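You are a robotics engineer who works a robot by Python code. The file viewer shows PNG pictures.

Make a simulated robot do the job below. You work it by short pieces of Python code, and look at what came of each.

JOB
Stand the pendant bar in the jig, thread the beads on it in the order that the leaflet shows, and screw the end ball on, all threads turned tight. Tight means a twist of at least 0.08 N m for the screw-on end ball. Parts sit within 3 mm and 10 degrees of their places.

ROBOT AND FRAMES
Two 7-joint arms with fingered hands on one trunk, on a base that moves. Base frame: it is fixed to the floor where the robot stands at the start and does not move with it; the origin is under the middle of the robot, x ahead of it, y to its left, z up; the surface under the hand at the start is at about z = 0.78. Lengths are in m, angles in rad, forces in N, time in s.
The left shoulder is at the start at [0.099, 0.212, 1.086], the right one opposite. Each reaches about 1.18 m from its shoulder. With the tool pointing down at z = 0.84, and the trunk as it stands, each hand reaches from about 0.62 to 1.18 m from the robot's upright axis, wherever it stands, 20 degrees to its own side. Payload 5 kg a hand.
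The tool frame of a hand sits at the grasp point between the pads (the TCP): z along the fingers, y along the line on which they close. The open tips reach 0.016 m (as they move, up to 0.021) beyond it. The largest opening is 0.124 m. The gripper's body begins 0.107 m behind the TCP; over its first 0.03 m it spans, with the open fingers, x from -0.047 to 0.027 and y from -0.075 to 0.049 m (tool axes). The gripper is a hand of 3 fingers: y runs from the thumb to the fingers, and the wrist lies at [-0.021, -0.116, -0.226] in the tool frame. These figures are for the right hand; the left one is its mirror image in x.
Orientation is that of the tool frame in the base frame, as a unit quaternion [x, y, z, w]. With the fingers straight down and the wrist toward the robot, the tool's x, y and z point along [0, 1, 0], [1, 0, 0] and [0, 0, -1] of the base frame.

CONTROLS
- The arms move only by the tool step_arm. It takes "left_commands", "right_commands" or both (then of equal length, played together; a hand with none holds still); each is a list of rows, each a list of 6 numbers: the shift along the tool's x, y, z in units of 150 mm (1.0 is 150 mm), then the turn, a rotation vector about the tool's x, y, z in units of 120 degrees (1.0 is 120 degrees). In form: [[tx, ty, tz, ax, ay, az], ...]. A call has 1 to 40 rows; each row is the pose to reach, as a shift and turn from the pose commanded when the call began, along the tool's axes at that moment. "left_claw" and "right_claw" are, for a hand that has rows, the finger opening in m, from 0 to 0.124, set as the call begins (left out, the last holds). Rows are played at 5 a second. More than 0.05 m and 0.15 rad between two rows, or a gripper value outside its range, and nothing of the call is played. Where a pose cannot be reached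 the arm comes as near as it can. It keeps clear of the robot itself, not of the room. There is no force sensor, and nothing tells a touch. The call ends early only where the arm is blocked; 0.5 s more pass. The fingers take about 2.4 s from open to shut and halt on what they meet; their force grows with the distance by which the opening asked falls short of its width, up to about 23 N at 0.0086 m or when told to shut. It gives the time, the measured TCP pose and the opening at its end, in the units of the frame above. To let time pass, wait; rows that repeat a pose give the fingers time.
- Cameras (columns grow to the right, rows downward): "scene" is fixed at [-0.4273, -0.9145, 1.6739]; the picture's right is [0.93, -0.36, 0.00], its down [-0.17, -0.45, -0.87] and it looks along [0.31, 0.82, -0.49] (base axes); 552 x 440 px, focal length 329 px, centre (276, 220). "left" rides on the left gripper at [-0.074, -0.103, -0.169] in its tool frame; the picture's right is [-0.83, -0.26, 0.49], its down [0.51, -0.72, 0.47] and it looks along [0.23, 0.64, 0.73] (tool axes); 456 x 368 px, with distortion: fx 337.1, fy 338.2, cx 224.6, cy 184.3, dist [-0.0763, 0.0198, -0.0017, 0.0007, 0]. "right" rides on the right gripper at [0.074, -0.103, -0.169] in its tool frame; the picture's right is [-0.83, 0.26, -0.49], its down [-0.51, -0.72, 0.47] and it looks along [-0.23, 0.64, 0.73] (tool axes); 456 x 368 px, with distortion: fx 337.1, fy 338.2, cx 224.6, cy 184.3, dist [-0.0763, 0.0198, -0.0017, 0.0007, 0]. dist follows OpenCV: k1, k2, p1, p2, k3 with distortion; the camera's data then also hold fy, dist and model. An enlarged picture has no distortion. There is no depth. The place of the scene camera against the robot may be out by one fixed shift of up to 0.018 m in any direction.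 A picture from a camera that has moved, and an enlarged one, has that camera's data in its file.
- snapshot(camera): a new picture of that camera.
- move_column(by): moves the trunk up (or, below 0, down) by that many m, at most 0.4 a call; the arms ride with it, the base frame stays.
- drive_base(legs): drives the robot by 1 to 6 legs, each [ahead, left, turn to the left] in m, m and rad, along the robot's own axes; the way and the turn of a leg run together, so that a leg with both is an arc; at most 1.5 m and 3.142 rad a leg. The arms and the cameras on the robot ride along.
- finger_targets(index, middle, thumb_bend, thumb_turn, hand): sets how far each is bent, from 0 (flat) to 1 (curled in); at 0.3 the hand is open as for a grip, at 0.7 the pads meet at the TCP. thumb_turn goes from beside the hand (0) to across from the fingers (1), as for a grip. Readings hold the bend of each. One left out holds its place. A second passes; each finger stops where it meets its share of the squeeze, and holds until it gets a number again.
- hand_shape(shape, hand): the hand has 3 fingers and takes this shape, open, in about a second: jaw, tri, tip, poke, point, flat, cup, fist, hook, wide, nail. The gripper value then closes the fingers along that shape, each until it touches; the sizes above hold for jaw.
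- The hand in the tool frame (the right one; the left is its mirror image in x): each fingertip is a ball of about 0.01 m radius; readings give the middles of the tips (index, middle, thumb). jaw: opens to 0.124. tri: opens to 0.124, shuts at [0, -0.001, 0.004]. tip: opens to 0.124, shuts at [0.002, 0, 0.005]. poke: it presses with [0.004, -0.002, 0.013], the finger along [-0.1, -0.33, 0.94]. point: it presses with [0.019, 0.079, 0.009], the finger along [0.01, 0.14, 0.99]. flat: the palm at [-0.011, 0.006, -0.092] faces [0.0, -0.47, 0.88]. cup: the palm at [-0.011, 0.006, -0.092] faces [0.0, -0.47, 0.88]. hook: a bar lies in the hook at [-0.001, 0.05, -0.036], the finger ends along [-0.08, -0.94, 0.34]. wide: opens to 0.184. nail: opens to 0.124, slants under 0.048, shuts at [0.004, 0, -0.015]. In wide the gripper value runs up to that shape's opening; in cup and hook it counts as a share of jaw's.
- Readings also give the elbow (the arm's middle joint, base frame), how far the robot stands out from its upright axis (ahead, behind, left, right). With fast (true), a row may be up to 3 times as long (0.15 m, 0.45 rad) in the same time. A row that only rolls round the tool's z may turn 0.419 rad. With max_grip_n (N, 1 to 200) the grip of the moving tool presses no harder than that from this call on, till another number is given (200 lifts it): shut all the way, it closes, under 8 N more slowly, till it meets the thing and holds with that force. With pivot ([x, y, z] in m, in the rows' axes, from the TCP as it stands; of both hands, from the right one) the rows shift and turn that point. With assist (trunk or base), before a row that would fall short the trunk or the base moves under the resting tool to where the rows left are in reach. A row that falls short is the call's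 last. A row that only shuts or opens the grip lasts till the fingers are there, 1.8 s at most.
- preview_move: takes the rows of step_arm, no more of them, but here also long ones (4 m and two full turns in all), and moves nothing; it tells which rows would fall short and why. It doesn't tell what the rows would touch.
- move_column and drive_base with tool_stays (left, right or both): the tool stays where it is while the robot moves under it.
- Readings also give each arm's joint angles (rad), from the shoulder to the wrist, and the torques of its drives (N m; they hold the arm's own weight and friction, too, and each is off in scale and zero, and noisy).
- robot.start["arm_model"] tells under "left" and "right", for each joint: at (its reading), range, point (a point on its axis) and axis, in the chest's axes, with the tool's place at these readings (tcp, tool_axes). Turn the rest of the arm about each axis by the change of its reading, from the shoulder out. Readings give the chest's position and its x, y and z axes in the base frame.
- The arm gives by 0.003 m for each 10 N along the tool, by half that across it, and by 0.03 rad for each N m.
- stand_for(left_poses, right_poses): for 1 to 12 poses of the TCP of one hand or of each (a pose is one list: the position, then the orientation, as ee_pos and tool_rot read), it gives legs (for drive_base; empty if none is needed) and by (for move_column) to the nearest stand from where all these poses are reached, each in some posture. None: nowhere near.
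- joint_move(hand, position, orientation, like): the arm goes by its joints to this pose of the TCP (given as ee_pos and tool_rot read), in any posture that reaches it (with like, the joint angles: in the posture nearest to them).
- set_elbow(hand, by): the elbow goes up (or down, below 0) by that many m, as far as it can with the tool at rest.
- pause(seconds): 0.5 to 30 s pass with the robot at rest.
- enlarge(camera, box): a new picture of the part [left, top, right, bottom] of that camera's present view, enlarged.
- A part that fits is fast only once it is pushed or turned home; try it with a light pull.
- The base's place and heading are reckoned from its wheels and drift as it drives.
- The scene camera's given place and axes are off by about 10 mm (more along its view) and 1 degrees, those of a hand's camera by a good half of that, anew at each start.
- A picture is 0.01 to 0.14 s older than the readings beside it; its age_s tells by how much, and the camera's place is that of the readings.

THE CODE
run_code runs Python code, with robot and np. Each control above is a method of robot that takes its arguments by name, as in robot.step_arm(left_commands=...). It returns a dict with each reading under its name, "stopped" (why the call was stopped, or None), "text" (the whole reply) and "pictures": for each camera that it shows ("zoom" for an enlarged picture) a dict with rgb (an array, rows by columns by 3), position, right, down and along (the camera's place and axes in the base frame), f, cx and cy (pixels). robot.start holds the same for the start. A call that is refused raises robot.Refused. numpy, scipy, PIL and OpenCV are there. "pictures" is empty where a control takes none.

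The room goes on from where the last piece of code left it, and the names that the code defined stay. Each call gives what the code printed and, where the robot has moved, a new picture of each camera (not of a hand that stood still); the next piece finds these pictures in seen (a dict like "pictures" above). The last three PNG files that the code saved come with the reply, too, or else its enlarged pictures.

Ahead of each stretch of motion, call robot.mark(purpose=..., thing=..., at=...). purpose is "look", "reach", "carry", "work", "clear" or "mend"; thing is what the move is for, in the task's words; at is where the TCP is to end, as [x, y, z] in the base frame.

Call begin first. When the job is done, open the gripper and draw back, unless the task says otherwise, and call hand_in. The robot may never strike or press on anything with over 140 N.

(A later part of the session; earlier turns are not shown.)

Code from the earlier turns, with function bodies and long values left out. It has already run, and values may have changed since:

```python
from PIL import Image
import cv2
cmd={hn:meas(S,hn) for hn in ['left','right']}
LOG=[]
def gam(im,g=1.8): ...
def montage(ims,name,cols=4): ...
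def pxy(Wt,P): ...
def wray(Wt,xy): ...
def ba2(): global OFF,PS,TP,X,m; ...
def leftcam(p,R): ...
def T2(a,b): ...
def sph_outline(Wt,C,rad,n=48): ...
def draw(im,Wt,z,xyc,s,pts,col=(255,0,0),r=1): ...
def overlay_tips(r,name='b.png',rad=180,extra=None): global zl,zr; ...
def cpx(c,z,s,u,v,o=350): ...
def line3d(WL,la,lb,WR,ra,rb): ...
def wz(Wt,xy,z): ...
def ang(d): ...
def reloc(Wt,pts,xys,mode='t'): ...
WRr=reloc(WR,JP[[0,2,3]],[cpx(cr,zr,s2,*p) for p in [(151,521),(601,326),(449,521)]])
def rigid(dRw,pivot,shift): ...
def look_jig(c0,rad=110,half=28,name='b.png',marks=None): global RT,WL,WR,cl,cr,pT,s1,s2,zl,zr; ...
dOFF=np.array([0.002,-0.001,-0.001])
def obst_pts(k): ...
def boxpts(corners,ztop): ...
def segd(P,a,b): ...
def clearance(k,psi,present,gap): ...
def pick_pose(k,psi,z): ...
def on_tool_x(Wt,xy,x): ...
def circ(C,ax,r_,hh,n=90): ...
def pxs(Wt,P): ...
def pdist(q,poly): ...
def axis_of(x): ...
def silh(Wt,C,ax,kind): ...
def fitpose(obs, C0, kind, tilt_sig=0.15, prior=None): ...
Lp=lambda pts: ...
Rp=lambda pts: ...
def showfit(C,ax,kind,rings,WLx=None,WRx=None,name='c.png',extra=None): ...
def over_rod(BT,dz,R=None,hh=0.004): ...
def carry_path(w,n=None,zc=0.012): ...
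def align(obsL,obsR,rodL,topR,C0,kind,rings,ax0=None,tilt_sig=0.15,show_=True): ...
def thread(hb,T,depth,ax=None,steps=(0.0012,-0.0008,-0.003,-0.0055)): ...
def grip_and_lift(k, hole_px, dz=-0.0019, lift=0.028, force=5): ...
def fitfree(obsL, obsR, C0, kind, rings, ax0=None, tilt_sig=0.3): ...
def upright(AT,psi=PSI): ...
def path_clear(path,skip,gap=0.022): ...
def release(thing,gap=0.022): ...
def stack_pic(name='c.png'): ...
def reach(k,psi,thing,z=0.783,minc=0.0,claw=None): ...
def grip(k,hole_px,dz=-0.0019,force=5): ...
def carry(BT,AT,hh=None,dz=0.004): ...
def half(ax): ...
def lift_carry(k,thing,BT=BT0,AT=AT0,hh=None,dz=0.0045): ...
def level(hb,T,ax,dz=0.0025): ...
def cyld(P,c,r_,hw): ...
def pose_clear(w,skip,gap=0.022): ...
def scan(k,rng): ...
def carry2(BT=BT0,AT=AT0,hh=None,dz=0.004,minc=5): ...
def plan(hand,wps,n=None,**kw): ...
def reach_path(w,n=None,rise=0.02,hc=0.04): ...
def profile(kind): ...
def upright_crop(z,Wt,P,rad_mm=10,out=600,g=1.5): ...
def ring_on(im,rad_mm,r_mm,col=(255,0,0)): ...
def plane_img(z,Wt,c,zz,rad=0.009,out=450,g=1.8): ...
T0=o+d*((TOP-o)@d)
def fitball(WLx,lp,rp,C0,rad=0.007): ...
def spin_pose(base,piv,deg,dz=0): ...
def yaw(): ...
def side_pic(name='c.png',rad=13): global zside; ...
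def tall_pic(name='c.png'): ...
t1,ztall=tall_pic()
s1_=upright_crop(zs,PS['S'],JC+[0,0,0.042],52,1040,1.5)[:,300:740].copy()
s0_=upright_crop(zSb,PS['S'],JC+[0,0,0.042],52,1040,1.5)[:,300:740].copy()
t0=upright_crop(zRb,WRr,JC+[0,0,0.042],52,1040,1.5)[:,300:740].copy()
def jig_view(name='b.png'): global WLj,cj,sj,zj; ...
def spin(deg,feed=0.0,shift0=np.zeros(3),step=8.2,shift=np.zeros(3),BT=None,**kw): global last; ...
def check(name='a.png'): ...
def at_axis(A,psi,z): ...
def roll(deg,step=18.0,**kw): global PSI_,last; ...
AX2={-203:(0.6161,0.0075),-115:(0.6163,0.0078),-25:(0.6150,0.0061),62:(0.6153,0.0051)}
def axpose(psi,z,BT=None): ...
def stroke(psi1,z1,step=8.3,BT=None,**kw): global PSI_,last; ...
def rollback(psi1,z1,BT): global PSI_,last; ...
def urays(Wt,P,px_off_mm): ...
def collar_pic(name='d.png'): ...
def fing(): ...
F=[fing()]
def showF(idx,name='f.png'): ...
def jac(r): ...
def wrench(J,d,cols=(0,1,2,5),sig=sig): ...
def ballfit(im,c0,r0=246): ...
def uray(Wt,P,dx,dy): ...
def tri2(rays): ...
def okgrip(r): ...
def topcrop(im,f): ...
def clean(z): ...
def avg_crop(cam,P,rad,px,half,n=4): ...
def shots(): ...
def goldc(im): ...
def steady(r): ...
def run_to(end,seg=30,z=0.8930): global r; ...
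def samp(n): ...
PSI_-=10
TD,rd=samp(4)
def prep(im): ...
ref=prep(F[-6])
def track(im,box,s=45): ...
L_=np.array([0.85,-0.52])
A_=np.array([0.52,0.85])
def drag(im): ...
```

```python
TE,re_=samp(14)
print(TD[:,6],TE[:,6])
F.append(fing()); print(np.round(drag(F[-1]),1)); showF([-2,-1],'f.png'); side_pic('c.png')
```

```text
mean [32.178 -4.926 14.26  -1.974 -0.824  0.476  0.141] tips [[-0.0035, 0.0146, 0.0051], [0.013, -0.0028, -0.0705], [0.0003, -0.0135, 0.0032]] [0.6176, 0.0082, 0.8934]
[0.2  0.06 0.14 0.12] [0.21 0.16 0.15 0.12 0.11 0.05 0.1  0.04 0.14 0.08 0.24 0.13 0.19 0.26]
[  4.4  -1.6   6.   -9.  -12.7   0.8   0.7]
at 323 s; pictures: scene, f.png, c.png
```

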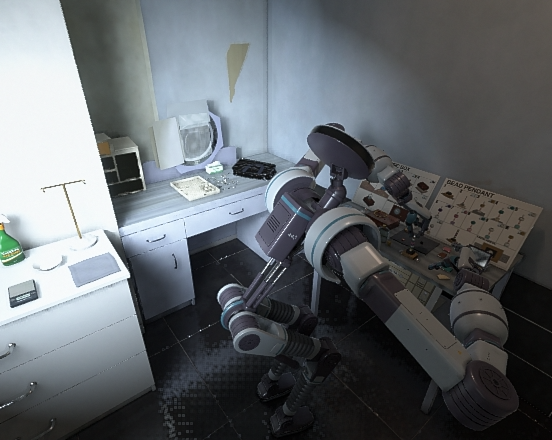

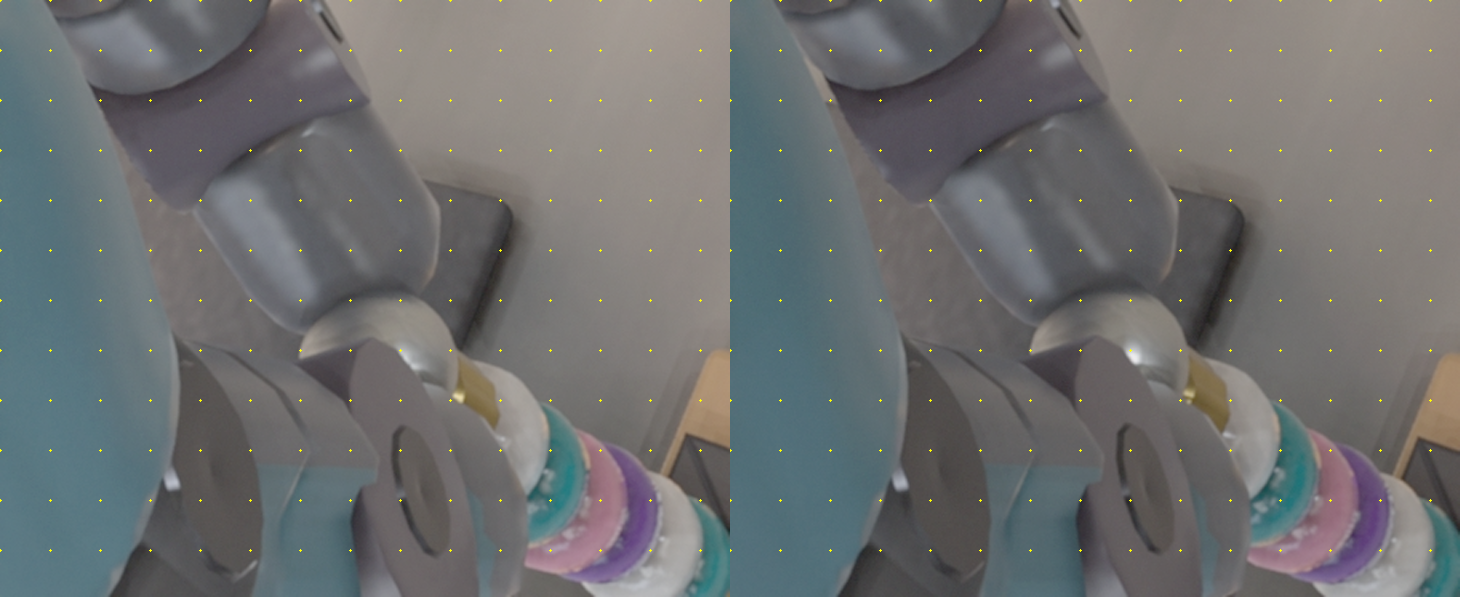

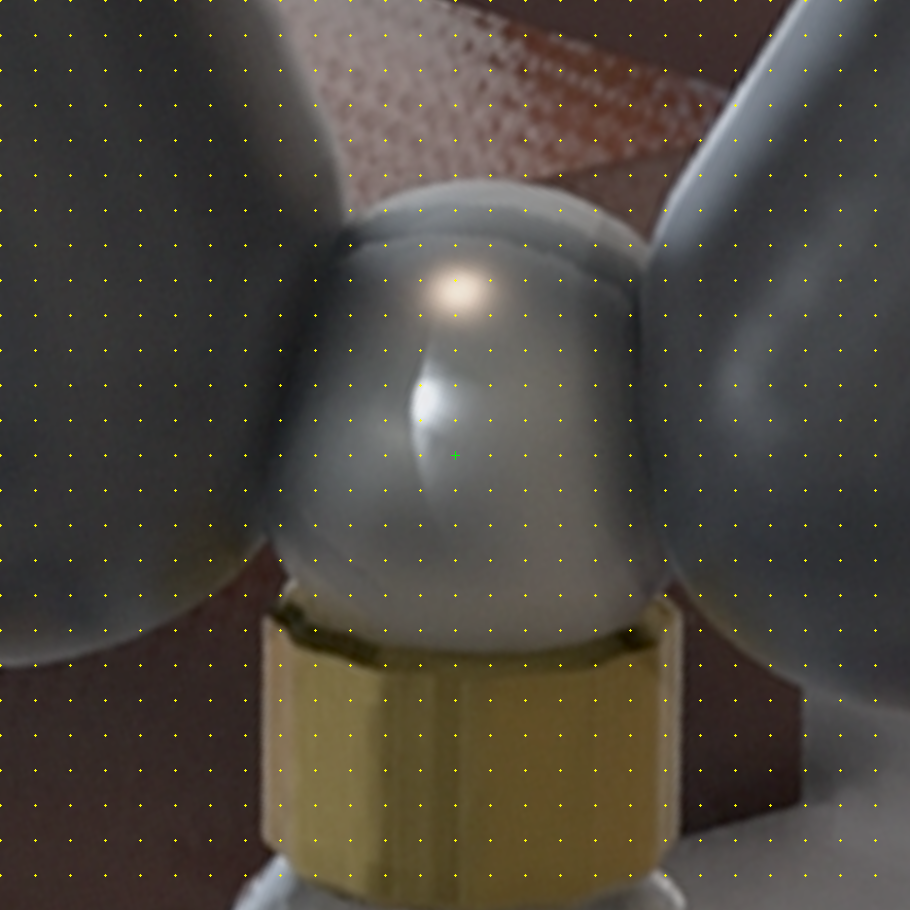

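```python
robot.mark(purpose='work',thing='screw-on end ball',at=[float(v) for v in cmd['left'][0]+dOFF])
r=spin(-25,BT=np.array([-0.0022,0.0015,0.0058]),shift=np.array([-0.0008,0,0]),step=7.5); PSI_-=25
F.append(fing()); print(np.round(drag(F[-1]),1)); showF([-2,-1],'f.png'); side_pic('c.png')
```

```text
t 325.0 stopped None left pos [0.6189 0.0083 0.8937] err mm [ 1.2 -0.4 -0.8] rot err deg [-0.29 -0.22  0.2 ] gap 0.008 elbow [0.4361, 0.5267, 1.2096]
   q [2.594, 0.792, -1.927, 2.213, 1.382, -0.784, 0.614] tips [[-0.0035, 0.0146, 0.0051], [0.013, -0.0028, -0.0705], [-0.0006, -0.014, 0.0028]]
   torques [32.58, -5.24, 15.55, -1.54, -0.49, 1.02, 0.08] yaw -53.0
[ 12.4  -0.8  13.1  -8.8 -12.1   0.7   0.6]
at 325 s; pictures: scene, left, f.png, c.png
```

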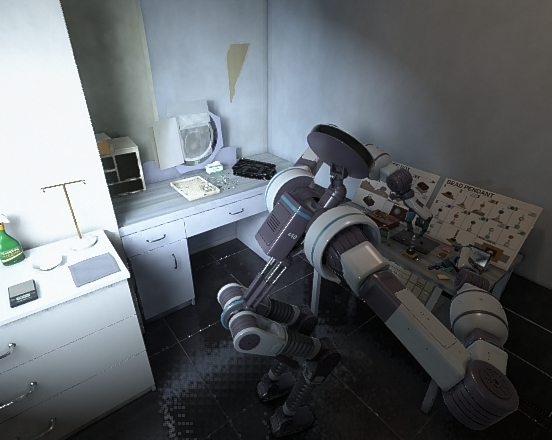

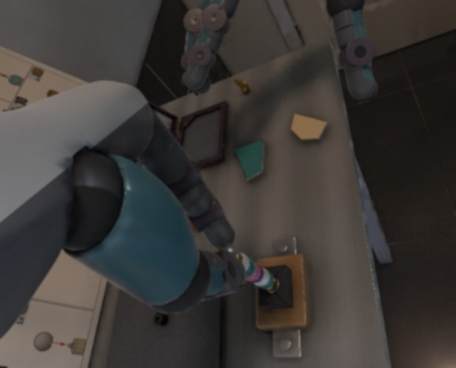

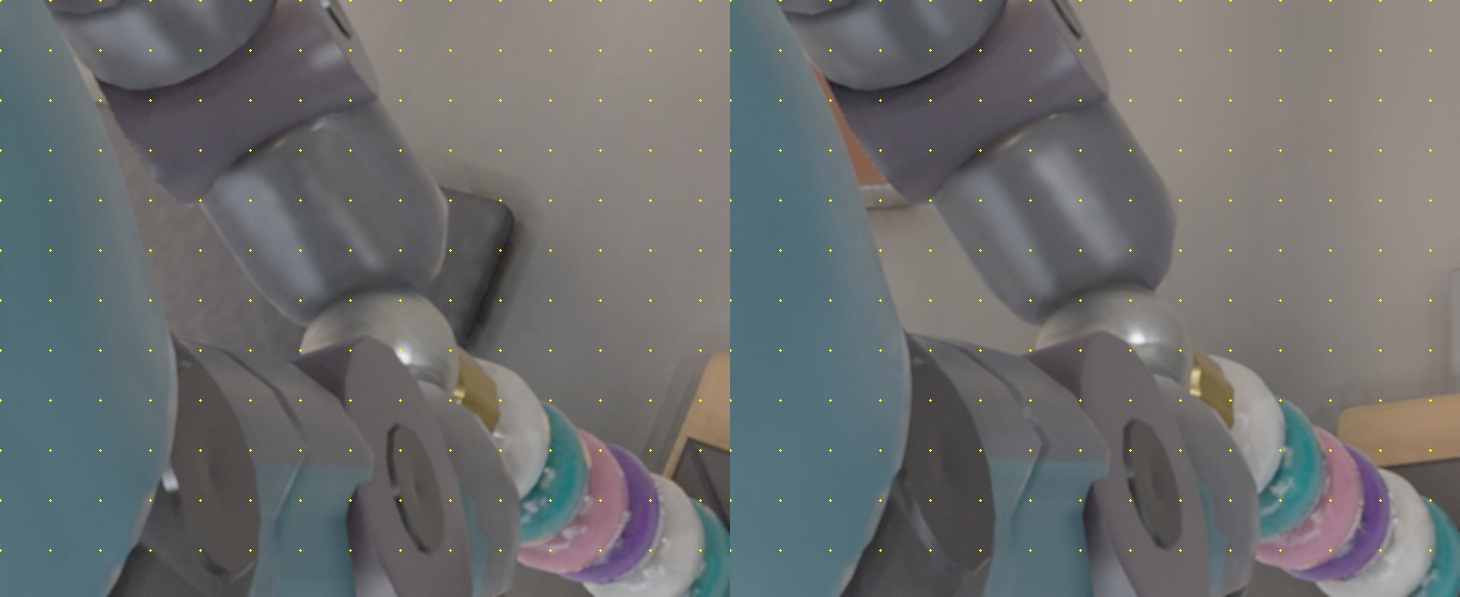

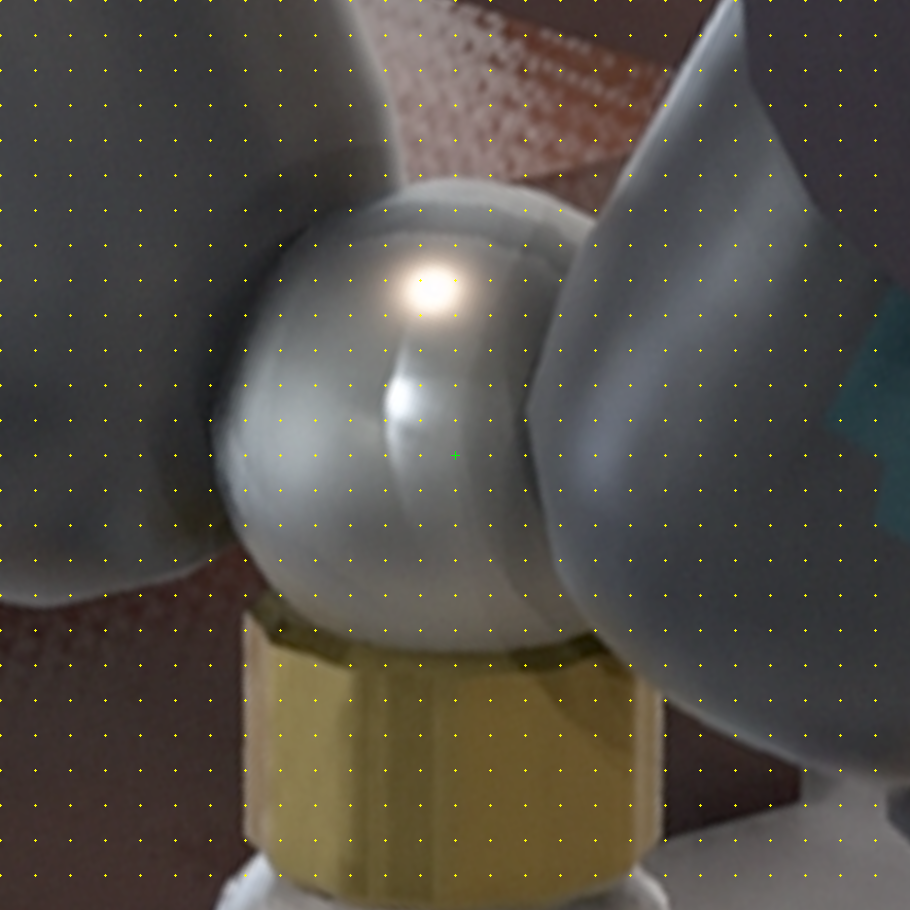

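```python
import os,glob
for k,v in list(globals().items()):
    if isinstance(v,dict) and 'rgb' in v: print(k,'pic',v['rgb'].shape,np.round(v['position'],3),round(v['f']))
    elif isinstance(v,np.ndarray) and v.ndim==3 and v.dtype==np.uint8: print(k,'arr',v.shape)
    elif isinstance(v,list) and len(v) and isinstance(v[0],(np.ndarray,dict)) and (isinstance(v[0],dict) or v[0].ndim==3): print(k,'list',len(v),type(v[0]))
print(os.getcwd(),sorted(glob.glob('*'))[:80])
print(T0,AX2)
print(len(LOG))
for x in LOG[-75:]:
    print(x.get('clock'),x['left_ee_pos'],x['left_finger_gap'],x['left_shape'],list(x['pictures'].keys()))
```

```text
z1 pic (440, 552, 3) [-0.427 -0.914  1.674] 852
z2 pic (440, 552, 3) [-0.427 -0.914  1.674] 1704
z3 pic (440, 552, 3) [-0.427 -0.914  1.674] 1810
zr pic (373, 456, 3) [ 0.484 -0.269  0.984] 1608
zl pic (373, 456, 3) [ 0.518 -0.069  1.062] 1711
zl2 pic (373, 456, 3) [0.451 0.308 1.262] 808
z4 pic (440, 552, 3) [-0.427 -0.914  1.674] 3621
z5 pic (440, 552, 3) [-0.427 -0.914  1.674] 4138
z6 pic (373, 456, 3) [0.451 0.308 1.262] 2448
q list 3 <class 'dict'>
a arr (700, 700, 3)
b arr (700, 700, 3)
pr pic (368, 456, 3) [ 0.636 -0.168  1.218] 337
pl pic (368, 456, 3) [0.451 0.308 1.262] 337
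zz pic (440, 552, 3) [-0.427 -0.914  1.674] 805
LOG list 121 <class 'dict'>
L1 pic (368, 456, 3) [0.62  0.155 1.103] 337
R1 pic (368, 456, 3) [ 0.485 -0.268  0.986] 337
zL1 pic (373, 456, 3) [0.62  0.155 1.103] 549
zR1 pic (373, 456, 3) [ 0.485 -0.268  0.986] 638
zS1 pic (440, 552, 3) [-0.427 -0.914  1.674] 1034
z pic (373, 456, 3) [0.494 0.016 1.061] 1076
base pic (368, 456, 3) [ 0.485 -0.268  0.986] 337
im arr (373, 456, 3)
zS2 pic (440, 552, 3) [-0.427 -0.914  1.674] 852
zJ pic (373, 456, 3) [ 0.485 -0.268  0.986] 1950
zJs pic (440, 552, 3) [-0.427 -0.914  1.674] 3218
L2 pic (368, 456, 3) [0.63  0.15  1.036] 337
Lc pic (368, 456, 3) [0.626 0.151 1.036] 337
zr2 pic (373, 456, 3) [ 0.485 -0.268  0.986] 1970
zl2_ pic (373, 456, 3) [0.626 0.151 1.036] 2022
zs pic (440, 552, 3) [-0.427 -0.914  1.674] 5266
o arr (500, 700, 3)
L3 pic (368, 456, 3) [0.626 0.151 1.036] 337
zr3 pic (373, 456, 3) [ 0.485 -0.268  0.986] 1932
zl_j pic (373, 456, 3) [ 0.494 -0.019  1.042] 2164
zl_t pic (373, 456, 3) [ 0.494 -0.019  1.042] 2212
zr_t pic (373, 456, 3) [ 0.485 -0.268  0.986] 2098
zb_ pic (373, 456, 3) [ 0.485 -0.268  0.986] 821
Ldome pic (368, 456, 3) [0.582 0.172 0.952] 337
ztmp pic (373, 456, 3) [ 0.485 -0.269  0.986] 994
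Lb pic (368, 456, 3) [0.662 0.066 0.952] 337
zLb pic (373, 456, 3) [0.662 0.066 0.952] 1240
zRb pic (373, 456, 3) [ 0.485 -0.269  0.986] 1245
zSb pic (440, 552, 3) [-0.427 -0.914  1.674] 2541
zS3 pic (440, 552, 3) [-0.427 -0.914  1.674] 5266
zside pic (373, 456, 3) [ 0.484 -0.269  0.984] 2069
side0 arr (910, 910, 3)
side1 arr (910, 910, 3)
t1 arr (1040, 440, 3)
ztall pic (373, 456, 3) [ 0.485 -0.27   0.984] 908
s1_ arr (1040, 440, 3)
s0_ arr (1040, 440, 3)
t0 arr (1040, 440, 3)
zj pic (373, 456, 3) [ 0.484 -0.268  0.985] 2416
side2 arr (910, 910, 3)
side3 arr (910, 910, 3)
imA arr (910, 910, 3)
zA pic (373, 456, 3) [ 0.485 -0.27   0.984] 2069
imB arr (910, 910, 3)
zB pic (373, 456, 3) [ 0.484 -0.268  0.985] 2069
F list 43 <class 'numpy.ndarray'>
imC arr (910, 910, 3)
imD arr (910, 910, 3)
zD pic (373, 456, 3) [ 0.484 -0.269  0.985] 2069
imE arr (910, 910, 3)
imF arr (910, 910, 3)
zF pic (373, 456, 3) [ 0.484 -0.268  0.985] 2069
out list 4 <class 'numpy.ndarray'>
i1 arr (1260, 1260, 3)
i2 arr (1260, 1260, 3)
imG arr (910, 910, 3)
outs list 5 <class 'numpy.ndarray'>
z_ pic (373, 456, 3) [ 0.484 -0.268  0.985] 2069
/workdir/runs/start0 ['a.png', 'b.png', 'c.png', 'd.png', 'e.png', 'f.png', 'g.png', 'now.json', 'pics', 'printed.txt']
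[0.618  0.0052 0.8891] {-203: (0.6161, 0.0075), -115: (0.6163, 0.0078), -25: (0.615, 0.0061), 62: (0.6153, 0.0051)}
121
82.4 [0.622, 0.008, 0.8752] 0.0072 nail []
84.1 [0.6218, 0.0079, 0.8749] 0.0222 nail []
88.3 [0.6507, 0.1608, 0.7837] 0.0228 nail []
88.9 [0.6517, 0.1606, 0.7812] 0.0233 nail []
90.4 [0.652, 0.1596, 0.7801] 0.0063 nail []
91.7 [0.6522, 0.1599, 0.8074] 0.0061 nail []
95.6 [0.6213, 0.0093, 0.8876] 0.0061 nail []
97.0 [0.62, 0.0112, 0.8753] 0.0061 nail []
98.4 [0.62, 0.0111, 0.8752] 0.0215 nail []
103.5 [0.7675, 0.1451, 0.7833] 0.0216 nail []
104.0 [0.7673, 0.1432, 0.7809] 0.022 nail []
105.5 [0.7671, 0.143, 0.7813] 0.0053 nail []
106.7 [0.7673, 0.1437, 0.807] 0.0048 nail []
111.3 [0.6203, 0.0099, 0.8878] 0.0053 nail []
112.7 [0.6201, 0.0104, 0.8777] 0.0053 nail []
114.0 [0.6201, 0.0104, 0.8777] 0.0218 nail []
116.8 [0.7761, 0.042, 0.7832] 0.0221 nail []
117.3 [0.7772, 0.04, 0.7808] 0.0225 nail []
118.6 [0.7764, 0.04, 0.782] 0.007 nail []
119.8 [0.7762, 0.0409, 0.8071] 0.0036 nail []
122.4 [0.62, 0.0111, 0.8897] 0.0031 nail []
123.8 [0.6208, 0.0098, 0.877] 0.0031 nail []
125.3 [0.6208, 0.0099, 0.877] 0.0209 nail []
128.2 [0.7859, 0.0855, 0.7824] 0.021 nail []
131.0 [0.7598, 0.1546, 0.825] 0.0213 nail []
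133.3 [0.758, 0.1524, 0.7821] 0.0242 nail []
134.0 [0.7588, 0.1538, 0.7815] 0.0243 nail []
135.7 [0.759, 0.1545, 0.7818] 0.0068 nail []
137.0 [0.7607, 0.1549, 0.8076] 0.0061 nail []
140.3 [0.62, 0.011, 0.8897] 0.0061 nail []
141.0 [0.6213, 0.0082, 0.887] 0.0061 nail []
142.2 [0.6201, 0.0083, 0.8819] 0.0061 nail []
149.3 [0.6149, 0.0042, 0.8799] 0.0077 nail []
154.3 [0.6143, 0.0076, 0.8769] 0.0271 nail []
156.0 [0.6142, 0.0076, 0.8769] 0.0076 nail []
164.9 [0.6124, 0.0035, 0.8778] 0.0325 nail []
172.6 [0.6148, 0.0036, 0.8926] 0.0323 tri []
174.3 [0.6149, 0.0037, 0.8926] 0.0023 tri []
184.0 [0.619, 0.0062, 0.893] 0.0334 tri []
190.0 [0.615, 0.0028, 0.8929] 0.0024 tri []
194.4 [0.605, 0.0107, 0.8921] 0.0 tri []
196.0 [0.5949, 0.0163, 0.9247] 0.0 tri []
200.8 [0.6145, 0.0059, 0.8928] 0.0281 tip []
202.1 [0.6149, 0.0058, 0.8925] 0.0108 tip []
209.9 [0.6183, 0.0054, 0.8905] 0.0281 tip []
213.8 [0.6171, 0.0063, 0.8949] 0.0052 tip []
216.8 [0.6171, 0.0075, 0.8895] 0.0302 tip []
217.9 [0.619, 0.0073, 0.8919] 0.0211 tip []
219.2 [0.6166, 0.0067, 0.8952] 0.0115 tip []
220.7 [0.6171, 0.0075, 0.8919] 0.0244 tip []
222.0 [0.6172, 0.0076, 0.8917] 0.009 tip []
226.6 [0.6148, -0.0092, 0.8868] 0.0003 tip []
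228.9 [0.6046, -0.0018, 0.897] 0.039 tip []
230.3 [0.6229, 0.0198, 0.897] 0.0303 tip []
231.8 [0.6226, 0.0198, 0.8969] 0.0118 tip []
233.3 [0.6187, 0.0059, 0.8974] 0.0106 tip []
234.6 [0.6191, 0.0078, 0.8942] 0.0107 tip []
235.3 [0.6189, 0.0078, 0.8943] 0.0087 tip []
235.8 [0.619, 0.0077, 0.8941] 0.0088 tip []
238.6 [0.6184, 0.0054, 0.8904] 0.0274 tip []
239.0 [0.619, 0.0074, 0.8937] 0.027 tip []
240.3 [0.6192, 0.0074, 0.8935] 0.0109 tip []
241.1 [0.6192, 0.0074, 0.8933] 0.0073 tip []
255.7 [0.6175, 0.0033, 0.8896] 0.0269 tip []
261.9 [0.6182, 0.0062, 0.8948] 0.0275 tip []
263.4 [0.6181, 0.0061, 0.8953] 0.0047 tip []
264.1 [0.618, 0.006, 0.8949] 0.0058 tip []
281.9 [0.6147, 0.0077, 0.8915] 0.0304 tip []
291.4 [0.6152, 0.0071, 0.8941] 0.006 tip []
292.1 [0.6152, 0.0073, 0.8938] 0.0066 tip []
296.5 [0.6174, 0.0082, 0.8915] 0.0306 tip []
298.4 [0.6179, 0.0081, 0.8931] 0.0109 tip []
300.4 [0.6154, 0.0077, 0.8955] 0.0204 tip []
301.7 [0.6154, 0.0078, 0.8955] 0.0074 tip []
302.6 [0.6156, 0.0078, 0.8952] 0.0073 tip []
at 325 s; pictures: none, as the robot has not moved
```

```python
imH=side_pic('c.png')
names=['side0','side1','side2','side3','imA','imB','imC','imD','imE','imF','imG','imH']
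ims=[]
for n in names:
    im=cv2.resize(globals()[n],(455,455),interpolation=cv2.INTER_AREA).copy()
    for y in (91,327): cv2.line(im,(0,y),(60,y),(255,0,0),1); cv2.line(im,(395,y),(455,y),(255,0,0),1)
    cv2.putText(im,n,(5,20),0,0.7,(255,255,0),2); ims.append(im)
montage(ims,'e.png',4)
montage([s0_,s1_,t0,t1],'g.png',4)
print(sorted(glob.glob('pics/*'))[-10:],len(glob.glob('pics/*')))
```

```text
['pics/851_zoom.json', 'pics/851_zoom.png', 'pics/852_left.json', 'pics/852_left.png', 'pics/852_right.json', 'pics/852_right.png', 'pics/852_scene.json', 'pics/852_scene.png', 'pics/853_zoom.json', 'pics/853_zoom.png'] 1658
at 325 s; pictures: c.png, e.png, g.png
```

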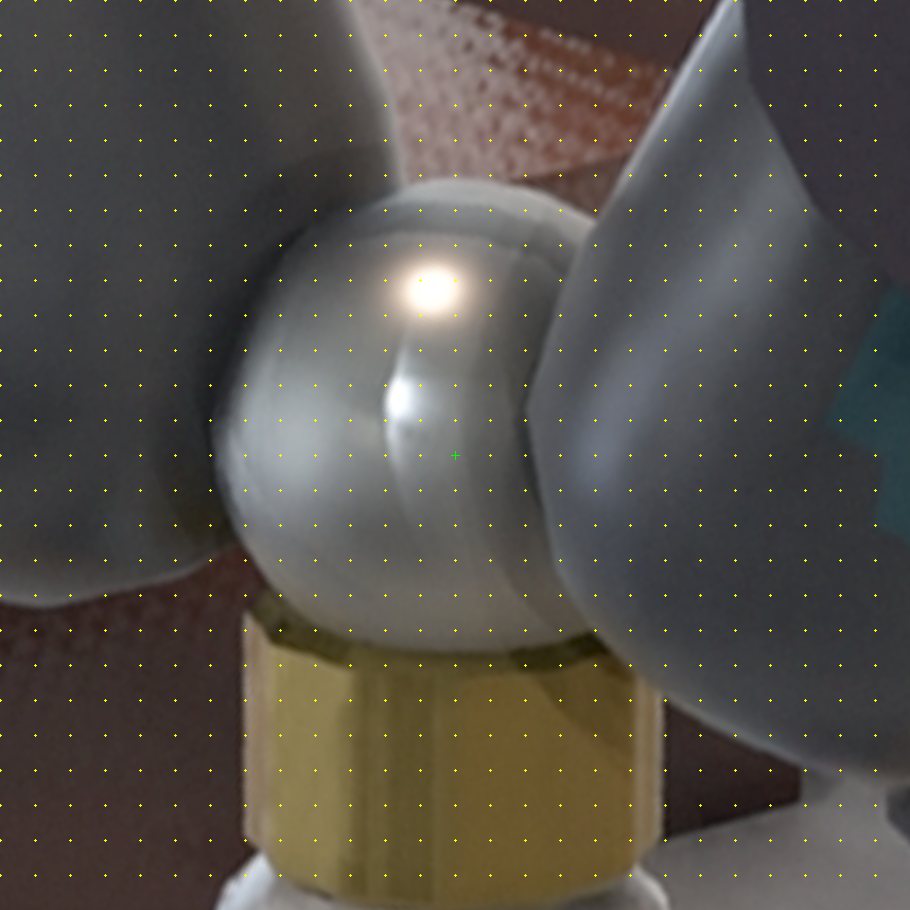

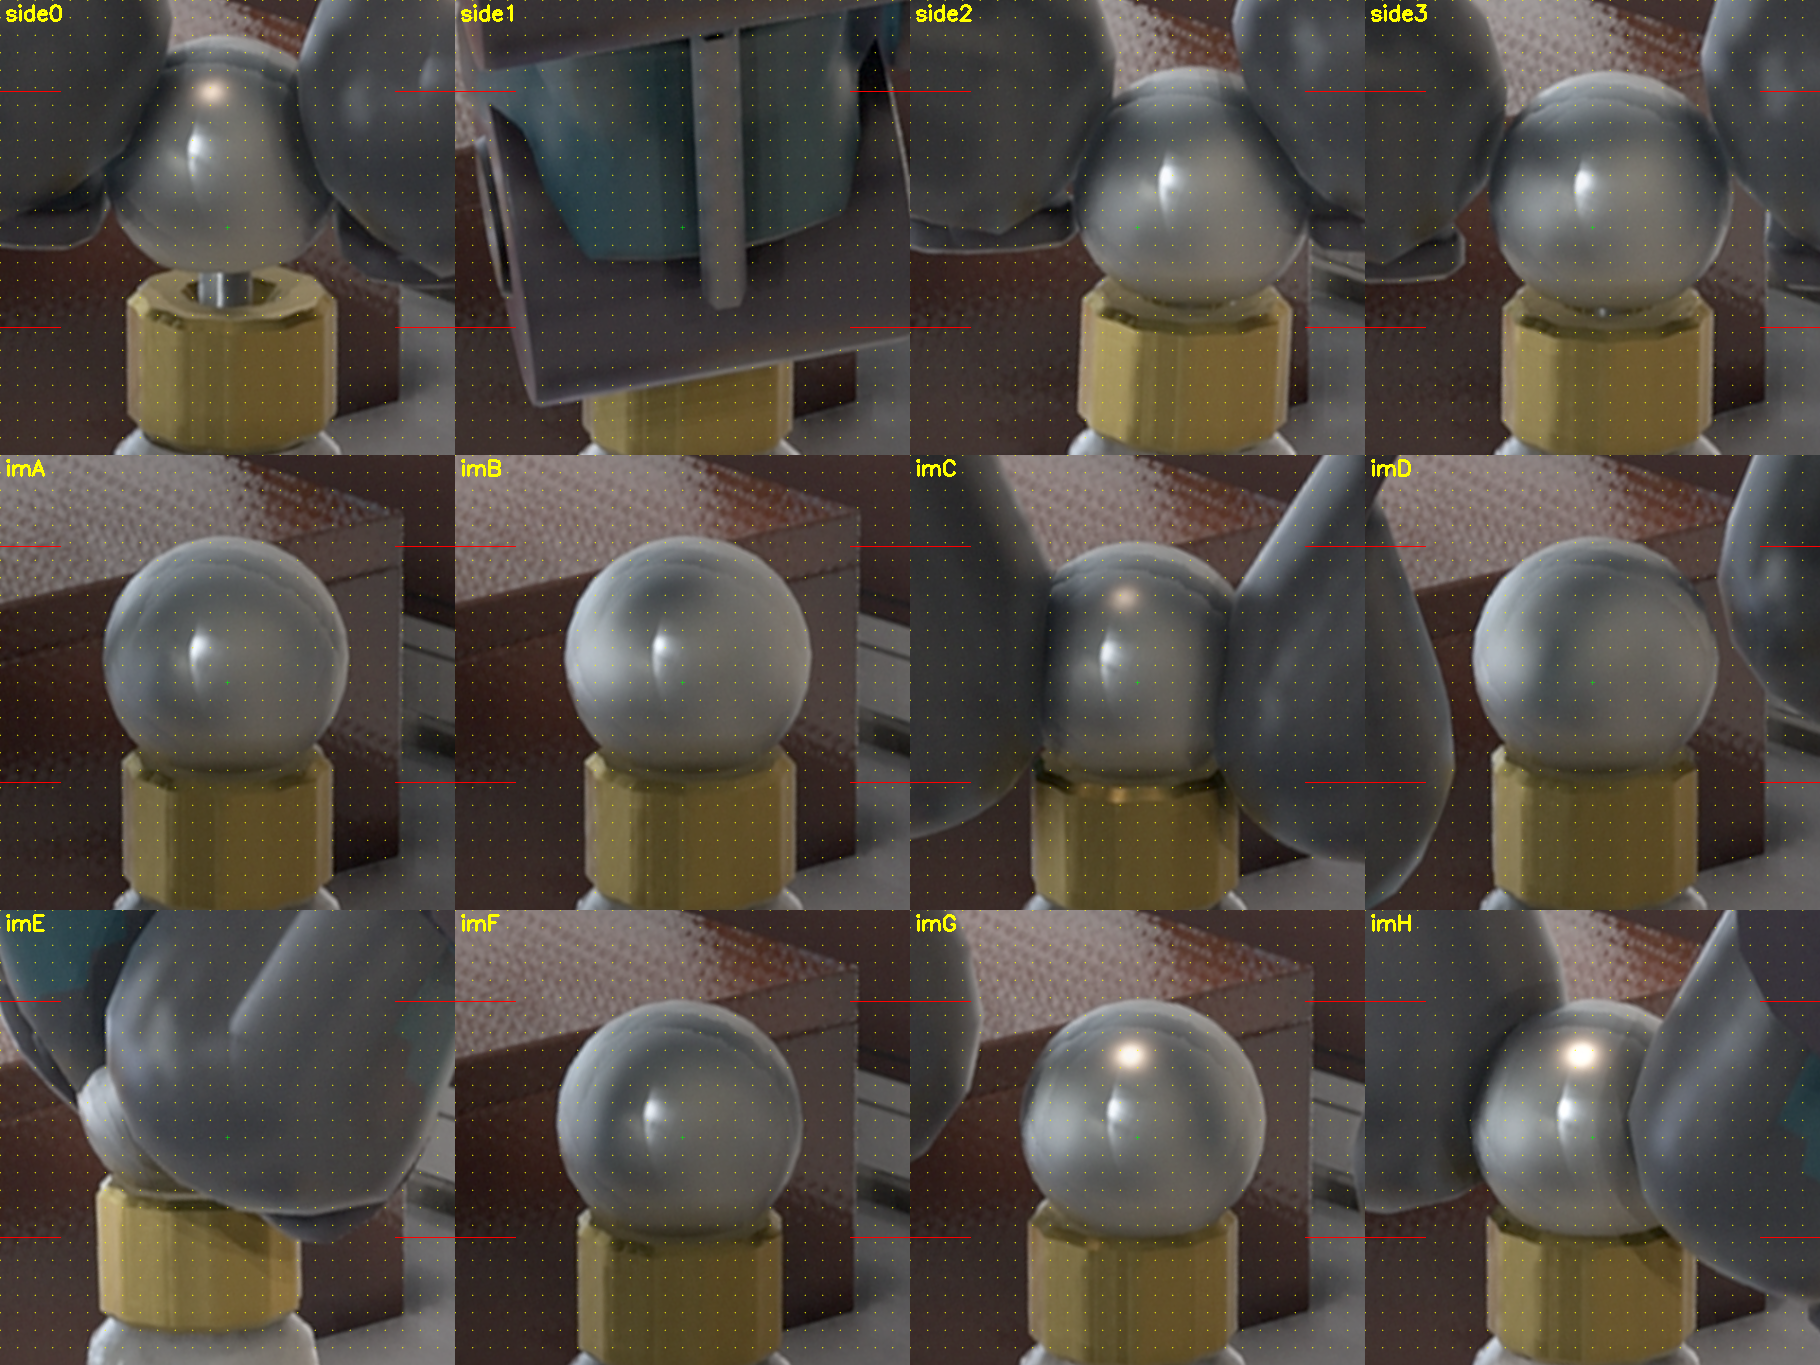

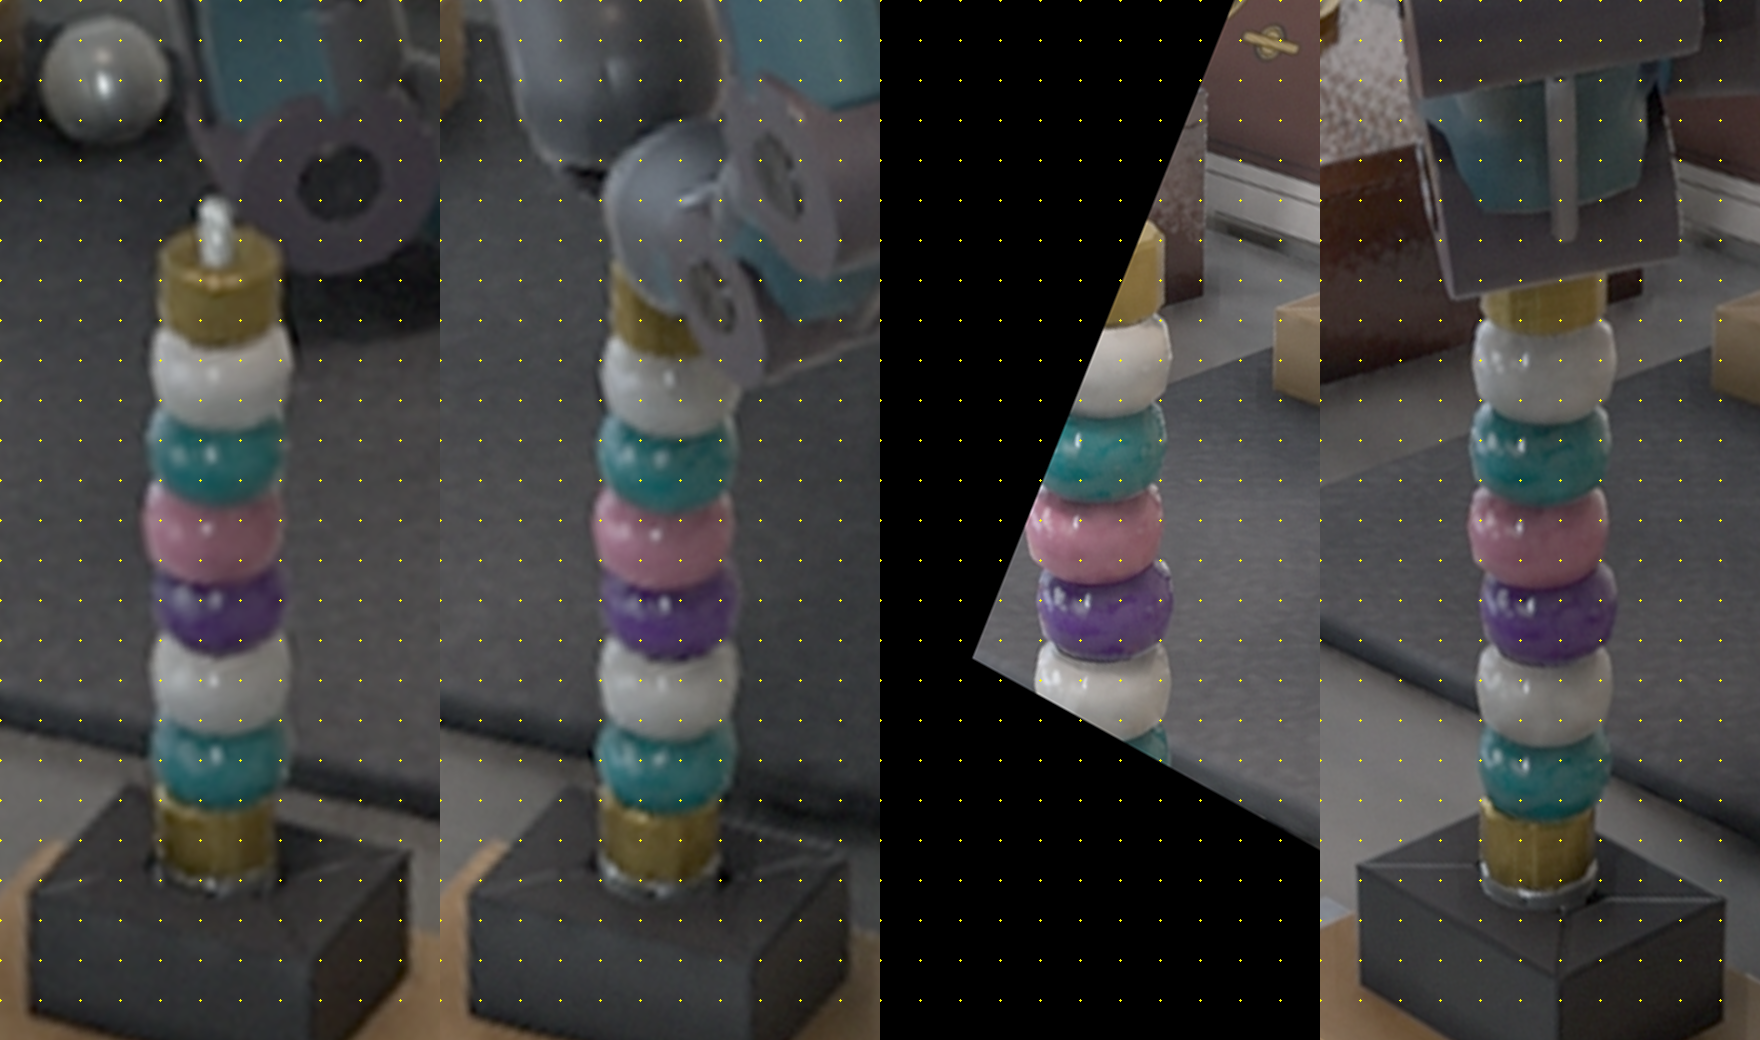

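```python
import json
print(open('pics/853_zoom.json').read()[:800])
lst=[]
for f in sorted(glob.glob('pics/*_zoom.json'),key=lambda s:int(os.path.basename(s).split('_')[0])):
    d=json.load(open(f))
    if abs(d.get('f',0)-2069)<3 and d['position'][1]<-0.2 and d['position'][0]>0.4: lst.append((f,d))
print(len(lst),[os.path.basename(f).split('_')[0] for f,d in lst])
```

```text
{"position": [0.4837, -0.269, 0.9841], "right": [0.5188, -0.8195, -0.2434], "down": [-0.3951, 0.0227, -0.9184], "along": [0.7581, 0.5727, -0.312], "f": 2068.7, "cx": 1179.1, "cy": -145.0, "age_s": 0.024}
55 ['119', '123', '127', '161', '328', '333', '375', '377', '379', '385', '387', '393', '400', '401', '404', '409', '417', '418', '423', '429', '430', '445', '450', '456', '458', '466', '476', '483', '509', '522', '532', '537', '552', '556', '558', '565', '599', '605', '611', '617', '718', '737', '738', '739', '740', '779', '784', '789', '793', '805', '814', '825', '847', '851', '853']
at 325 s; pictures: none, as the robot has not moved
```

```python
SI={}
for f,d in lst:
    n=int(os.path.basename(f).split('_')[0])
    if n<370: continue
    z=dict(d); z['rgb']=np.array(Image.open(f.replace('.json','.png')).convert('RGB'))
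    SI[n]=upright_crop(z,WRr,T0+[0,0,-0.002],13,910,1.4)
ks=list(SI); 
ims=[]
for n in ks:
    im=cv2.resize(SI[n],(228,228),interpolation=cv2.INTER_AREA).copy(); cv2.putText(im,str(n),(5,20),0,0.7,(255,255,0),2); ims.append(im)
while len(ims)%7: ims.append(np.zeros_like(ims[0]))
montage(ims,'e.png',7)
```

```text
at 325 s; pictures: e.png
```

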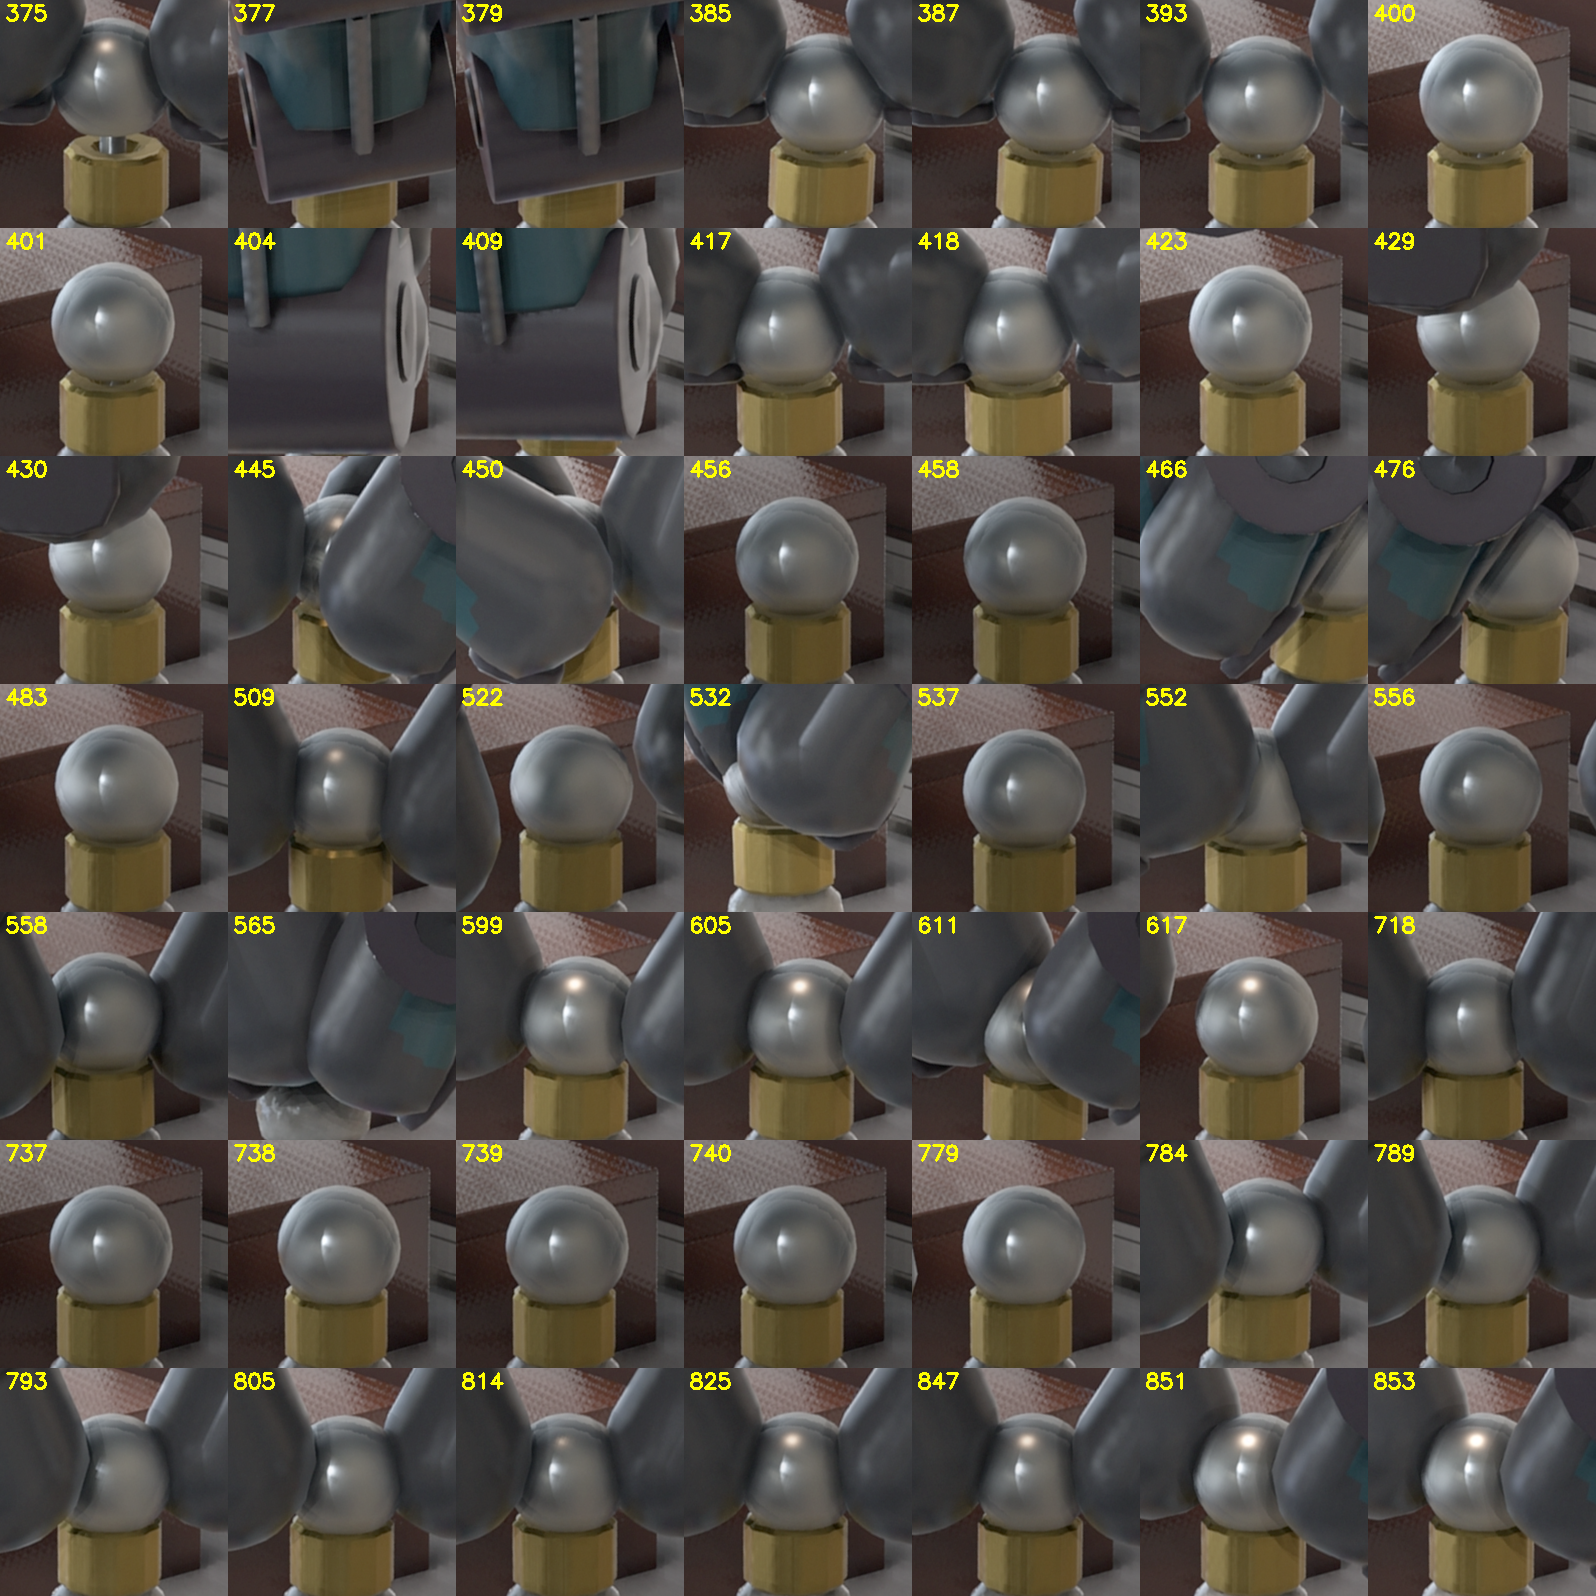

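```python
SJ={}
for f,d in lst:
    n=int(os.path.basename(f).split('_')[0])
    if n<370: continue
    z=dict(d); z['rgb']=np.array(Image.open(f.replace('.json','.png')).convert('RGB'))
    SJ[n]=upright_crop(z,WRr,T0+[0,0,-0.005],15,1050,1.4)
def meas(im):
    f=im.astype(np.float32); hsv=cv2.cvtColor(im,cv2.COLOR_RGB2HSV)
    yel=cv2.GaussianBlur((f[...,0]+f[...,1])/2-f[...,2],(0,0),2)
    g=(hsv[...,0]>15)&(hsv[...,0]<32)&(hsv[...,1]>80)
    cols=np.nonzero(g[720:800].mean(0)>0.8)[0]; cx=int((cols.min()+cols.max())/2); w=cols.max()-cols.min()
    # spacer bottom edge
    pr=yel[:,cx-60:cx+60].mean(1); d=-np.gradient(pr); i=820+np.argmax(d[820:940]); ww=np.clip(d[i-10:i+11],0,None); yb=(ww*np.arange(i-10,i+11)).sum()/ww.sum()
    # ball top: red-green difference drops
    rg=cv2.GaussianBlur(f[...,2]-0.6*f[...,0],(0,0),2)
    ys=[];xs=np.arange(cx-70,cx+71,10)
    for x in xs:
        d=np.gradient(rg[:,x-4:x+5].mean(1)); i=30+np.argmax(d[30:200]); ww=np.clip(d[i-8:i+9],0,None); ys.append((ww*np.arange(i-8,i+9)).sum()/ww.sum())
    ys=np.array(ys); best=min(((np.median(np.abs((e:=ys-(245-np.sqrt(245**2-(xs-c)**2)))-np.median(e))),np.median(e),c) for c in range(cx-30,cx+31,2)))
    return cx,w,round(best[1],1),round(yb,1),round((yb-best[1])/35,3),round(best[0],2)
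for n in [375,385,393,400,401,417,423,456,458,483,509,522,537,556,558,599,605,617,718,737,738,739,740,779,784,789,793,805,814,825,847,851,853]:
    try: print(n,meas(SJ[n]))
    except Exception as e: print(n,e)
montage([cv2.resize(SJ[n],(525,525)) for n in (400,456,537,617,740,853)],'e.png',3)
```

```text
375 (534, np.int64(400), np.float64(38.5), np.float64(873.4), np.float64(23.854), np.float64(0.27))
385 (625, np.int64(382), np.float64(101.3), np.float64(881.0), np.float64(22.277), np.float64(0.37))
393 (562, np.int64(385), np.float64(110.7), np.float64(893.5), np.float64(22.367), np.float64(0.33))
400 (527, np.int64(384), np.float64(105.4), np.float64(889.5), np.float64(22.403), np.float64(0.28))
401 (526, np.int64(385), np.float64(104.6), np.float64(889.4), np.float64(22.421), np.float64(0.35))
417 (500, np.int64(387), np.float64(120.4), np.float64(892.2), np.float64(22.05), np.float64(0.45))
423 (528, np.int64(386), np.float64(116.8), np.float64(891.9), np.float64(22.145), np.float64(0.35))
456 (532, np.int64(391), np.float64(131.1), np.float64(890.0), np.float64(21.683), np.float64(0.37))
458 (532, np.int64(392), np.float64(130.9), np.float64(890.7), np.float64(21.707), np.float64(0.44))
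483 (548, np.int64(390), np.float64(130.7), np.float64(891.4), np.float64(21.734), np.float64(0.24))
509 (524, np.int64(396), np.float64(142.1), np.float64(901.7), np.float64(21.703), np.float64(0.32))
522 (535, np.int64(398), np.float64(131.5), np.float64(889.4), np.float64(21.655), np.float64(0.34))
537 (524, np.int64(399), np.float64(148.2), np.float64(906.8), np.float64(21.674), np.float64(0.56))
556 (516, np.int64(412), np.float64(139.1), np.float64(896.5), np.float64(21.64), np.float64(0.38))
558 (480, np.int64(411), np.float64(130.0), np.float64(887.7), np.float64(21.649), np.float64(0.41))
599 (545, np.int64(393), np.float64(144.6), np.float64(885.5), np.float64(21.169), np.float64(0.29))
605 (536, np.int64(395), np.float64(152.7), np.float64(894.1), np.float64(21.183), np.float64(0.09))
617 (512, np.int64(392), np.float64(147.0), np.float64(889.7), np.float64(21.22), np.float64(0.27))
718 (489, np.int64(391), np.float64(152.0), np.float64(884.8), np.float64(20.937), np.float64(0.43))
737 (503, np.int64(394), np.float64(149.4), np.float64(887.8), np.float64(21.096), np.float64(0.53))
738 (503, np.int64(394), np.float64(149.1), np.float64(887.8), np.float64(21.105), np.float64(0.55))
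739 (503, np.int64(394), np.float64(149.6), np.float64(888.3), np.float64(21.107), np.float64(0.49))
740 (503, np.int64(394), np.float64(149.7), np.float64(887.9), np.float64(21.091), np.float64(0.51))
779 (510, np.int64(397), np.float64(149.2), np.float64(887.8), np.float64(21.103), np.float64(0.5))
784 (547, np.int64(392), np.float64(118.5), np.float64(854.8), np.float64(21.039), np.float64(0.41))
789 (506, np.int64(393), np.float64(148.1), np.float64(886.6), np.float64(21.1), np.float64(0.52))
793 (507, np.int64(393), np.float64(150.3), np.float64(888.8), np.float64(21.1), np.float64(0.6))
805 (522, np.int64(395), np.float64(158.3), np.float64(896.6), np.float64(21.095), np.float64(0.38))
814 (502, np.int64(393), np.float64(148.6), np.float64(887.6), np.float64(21.115), np.float64(0.42))
825 (512, np.int64(394), np.float64(144.5), np.float64(879.9), np.float64(21.01), np.float64(0.3))
847 (540, np.int64(396), np.float64(148.1), np.float64(883.7), np.float64(21.016), np.float64(0.29))
851 (531, np.int64(384), np.float64(146.4), np.float64(882.9), np.float64(21.044), np.float64(0.56))
853 (531, np.int64(384), np.float64(146.5), np.float64(883.5), np.float64(21.057), np.float64(0.65))
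at 325 s; pictures: e.png
```

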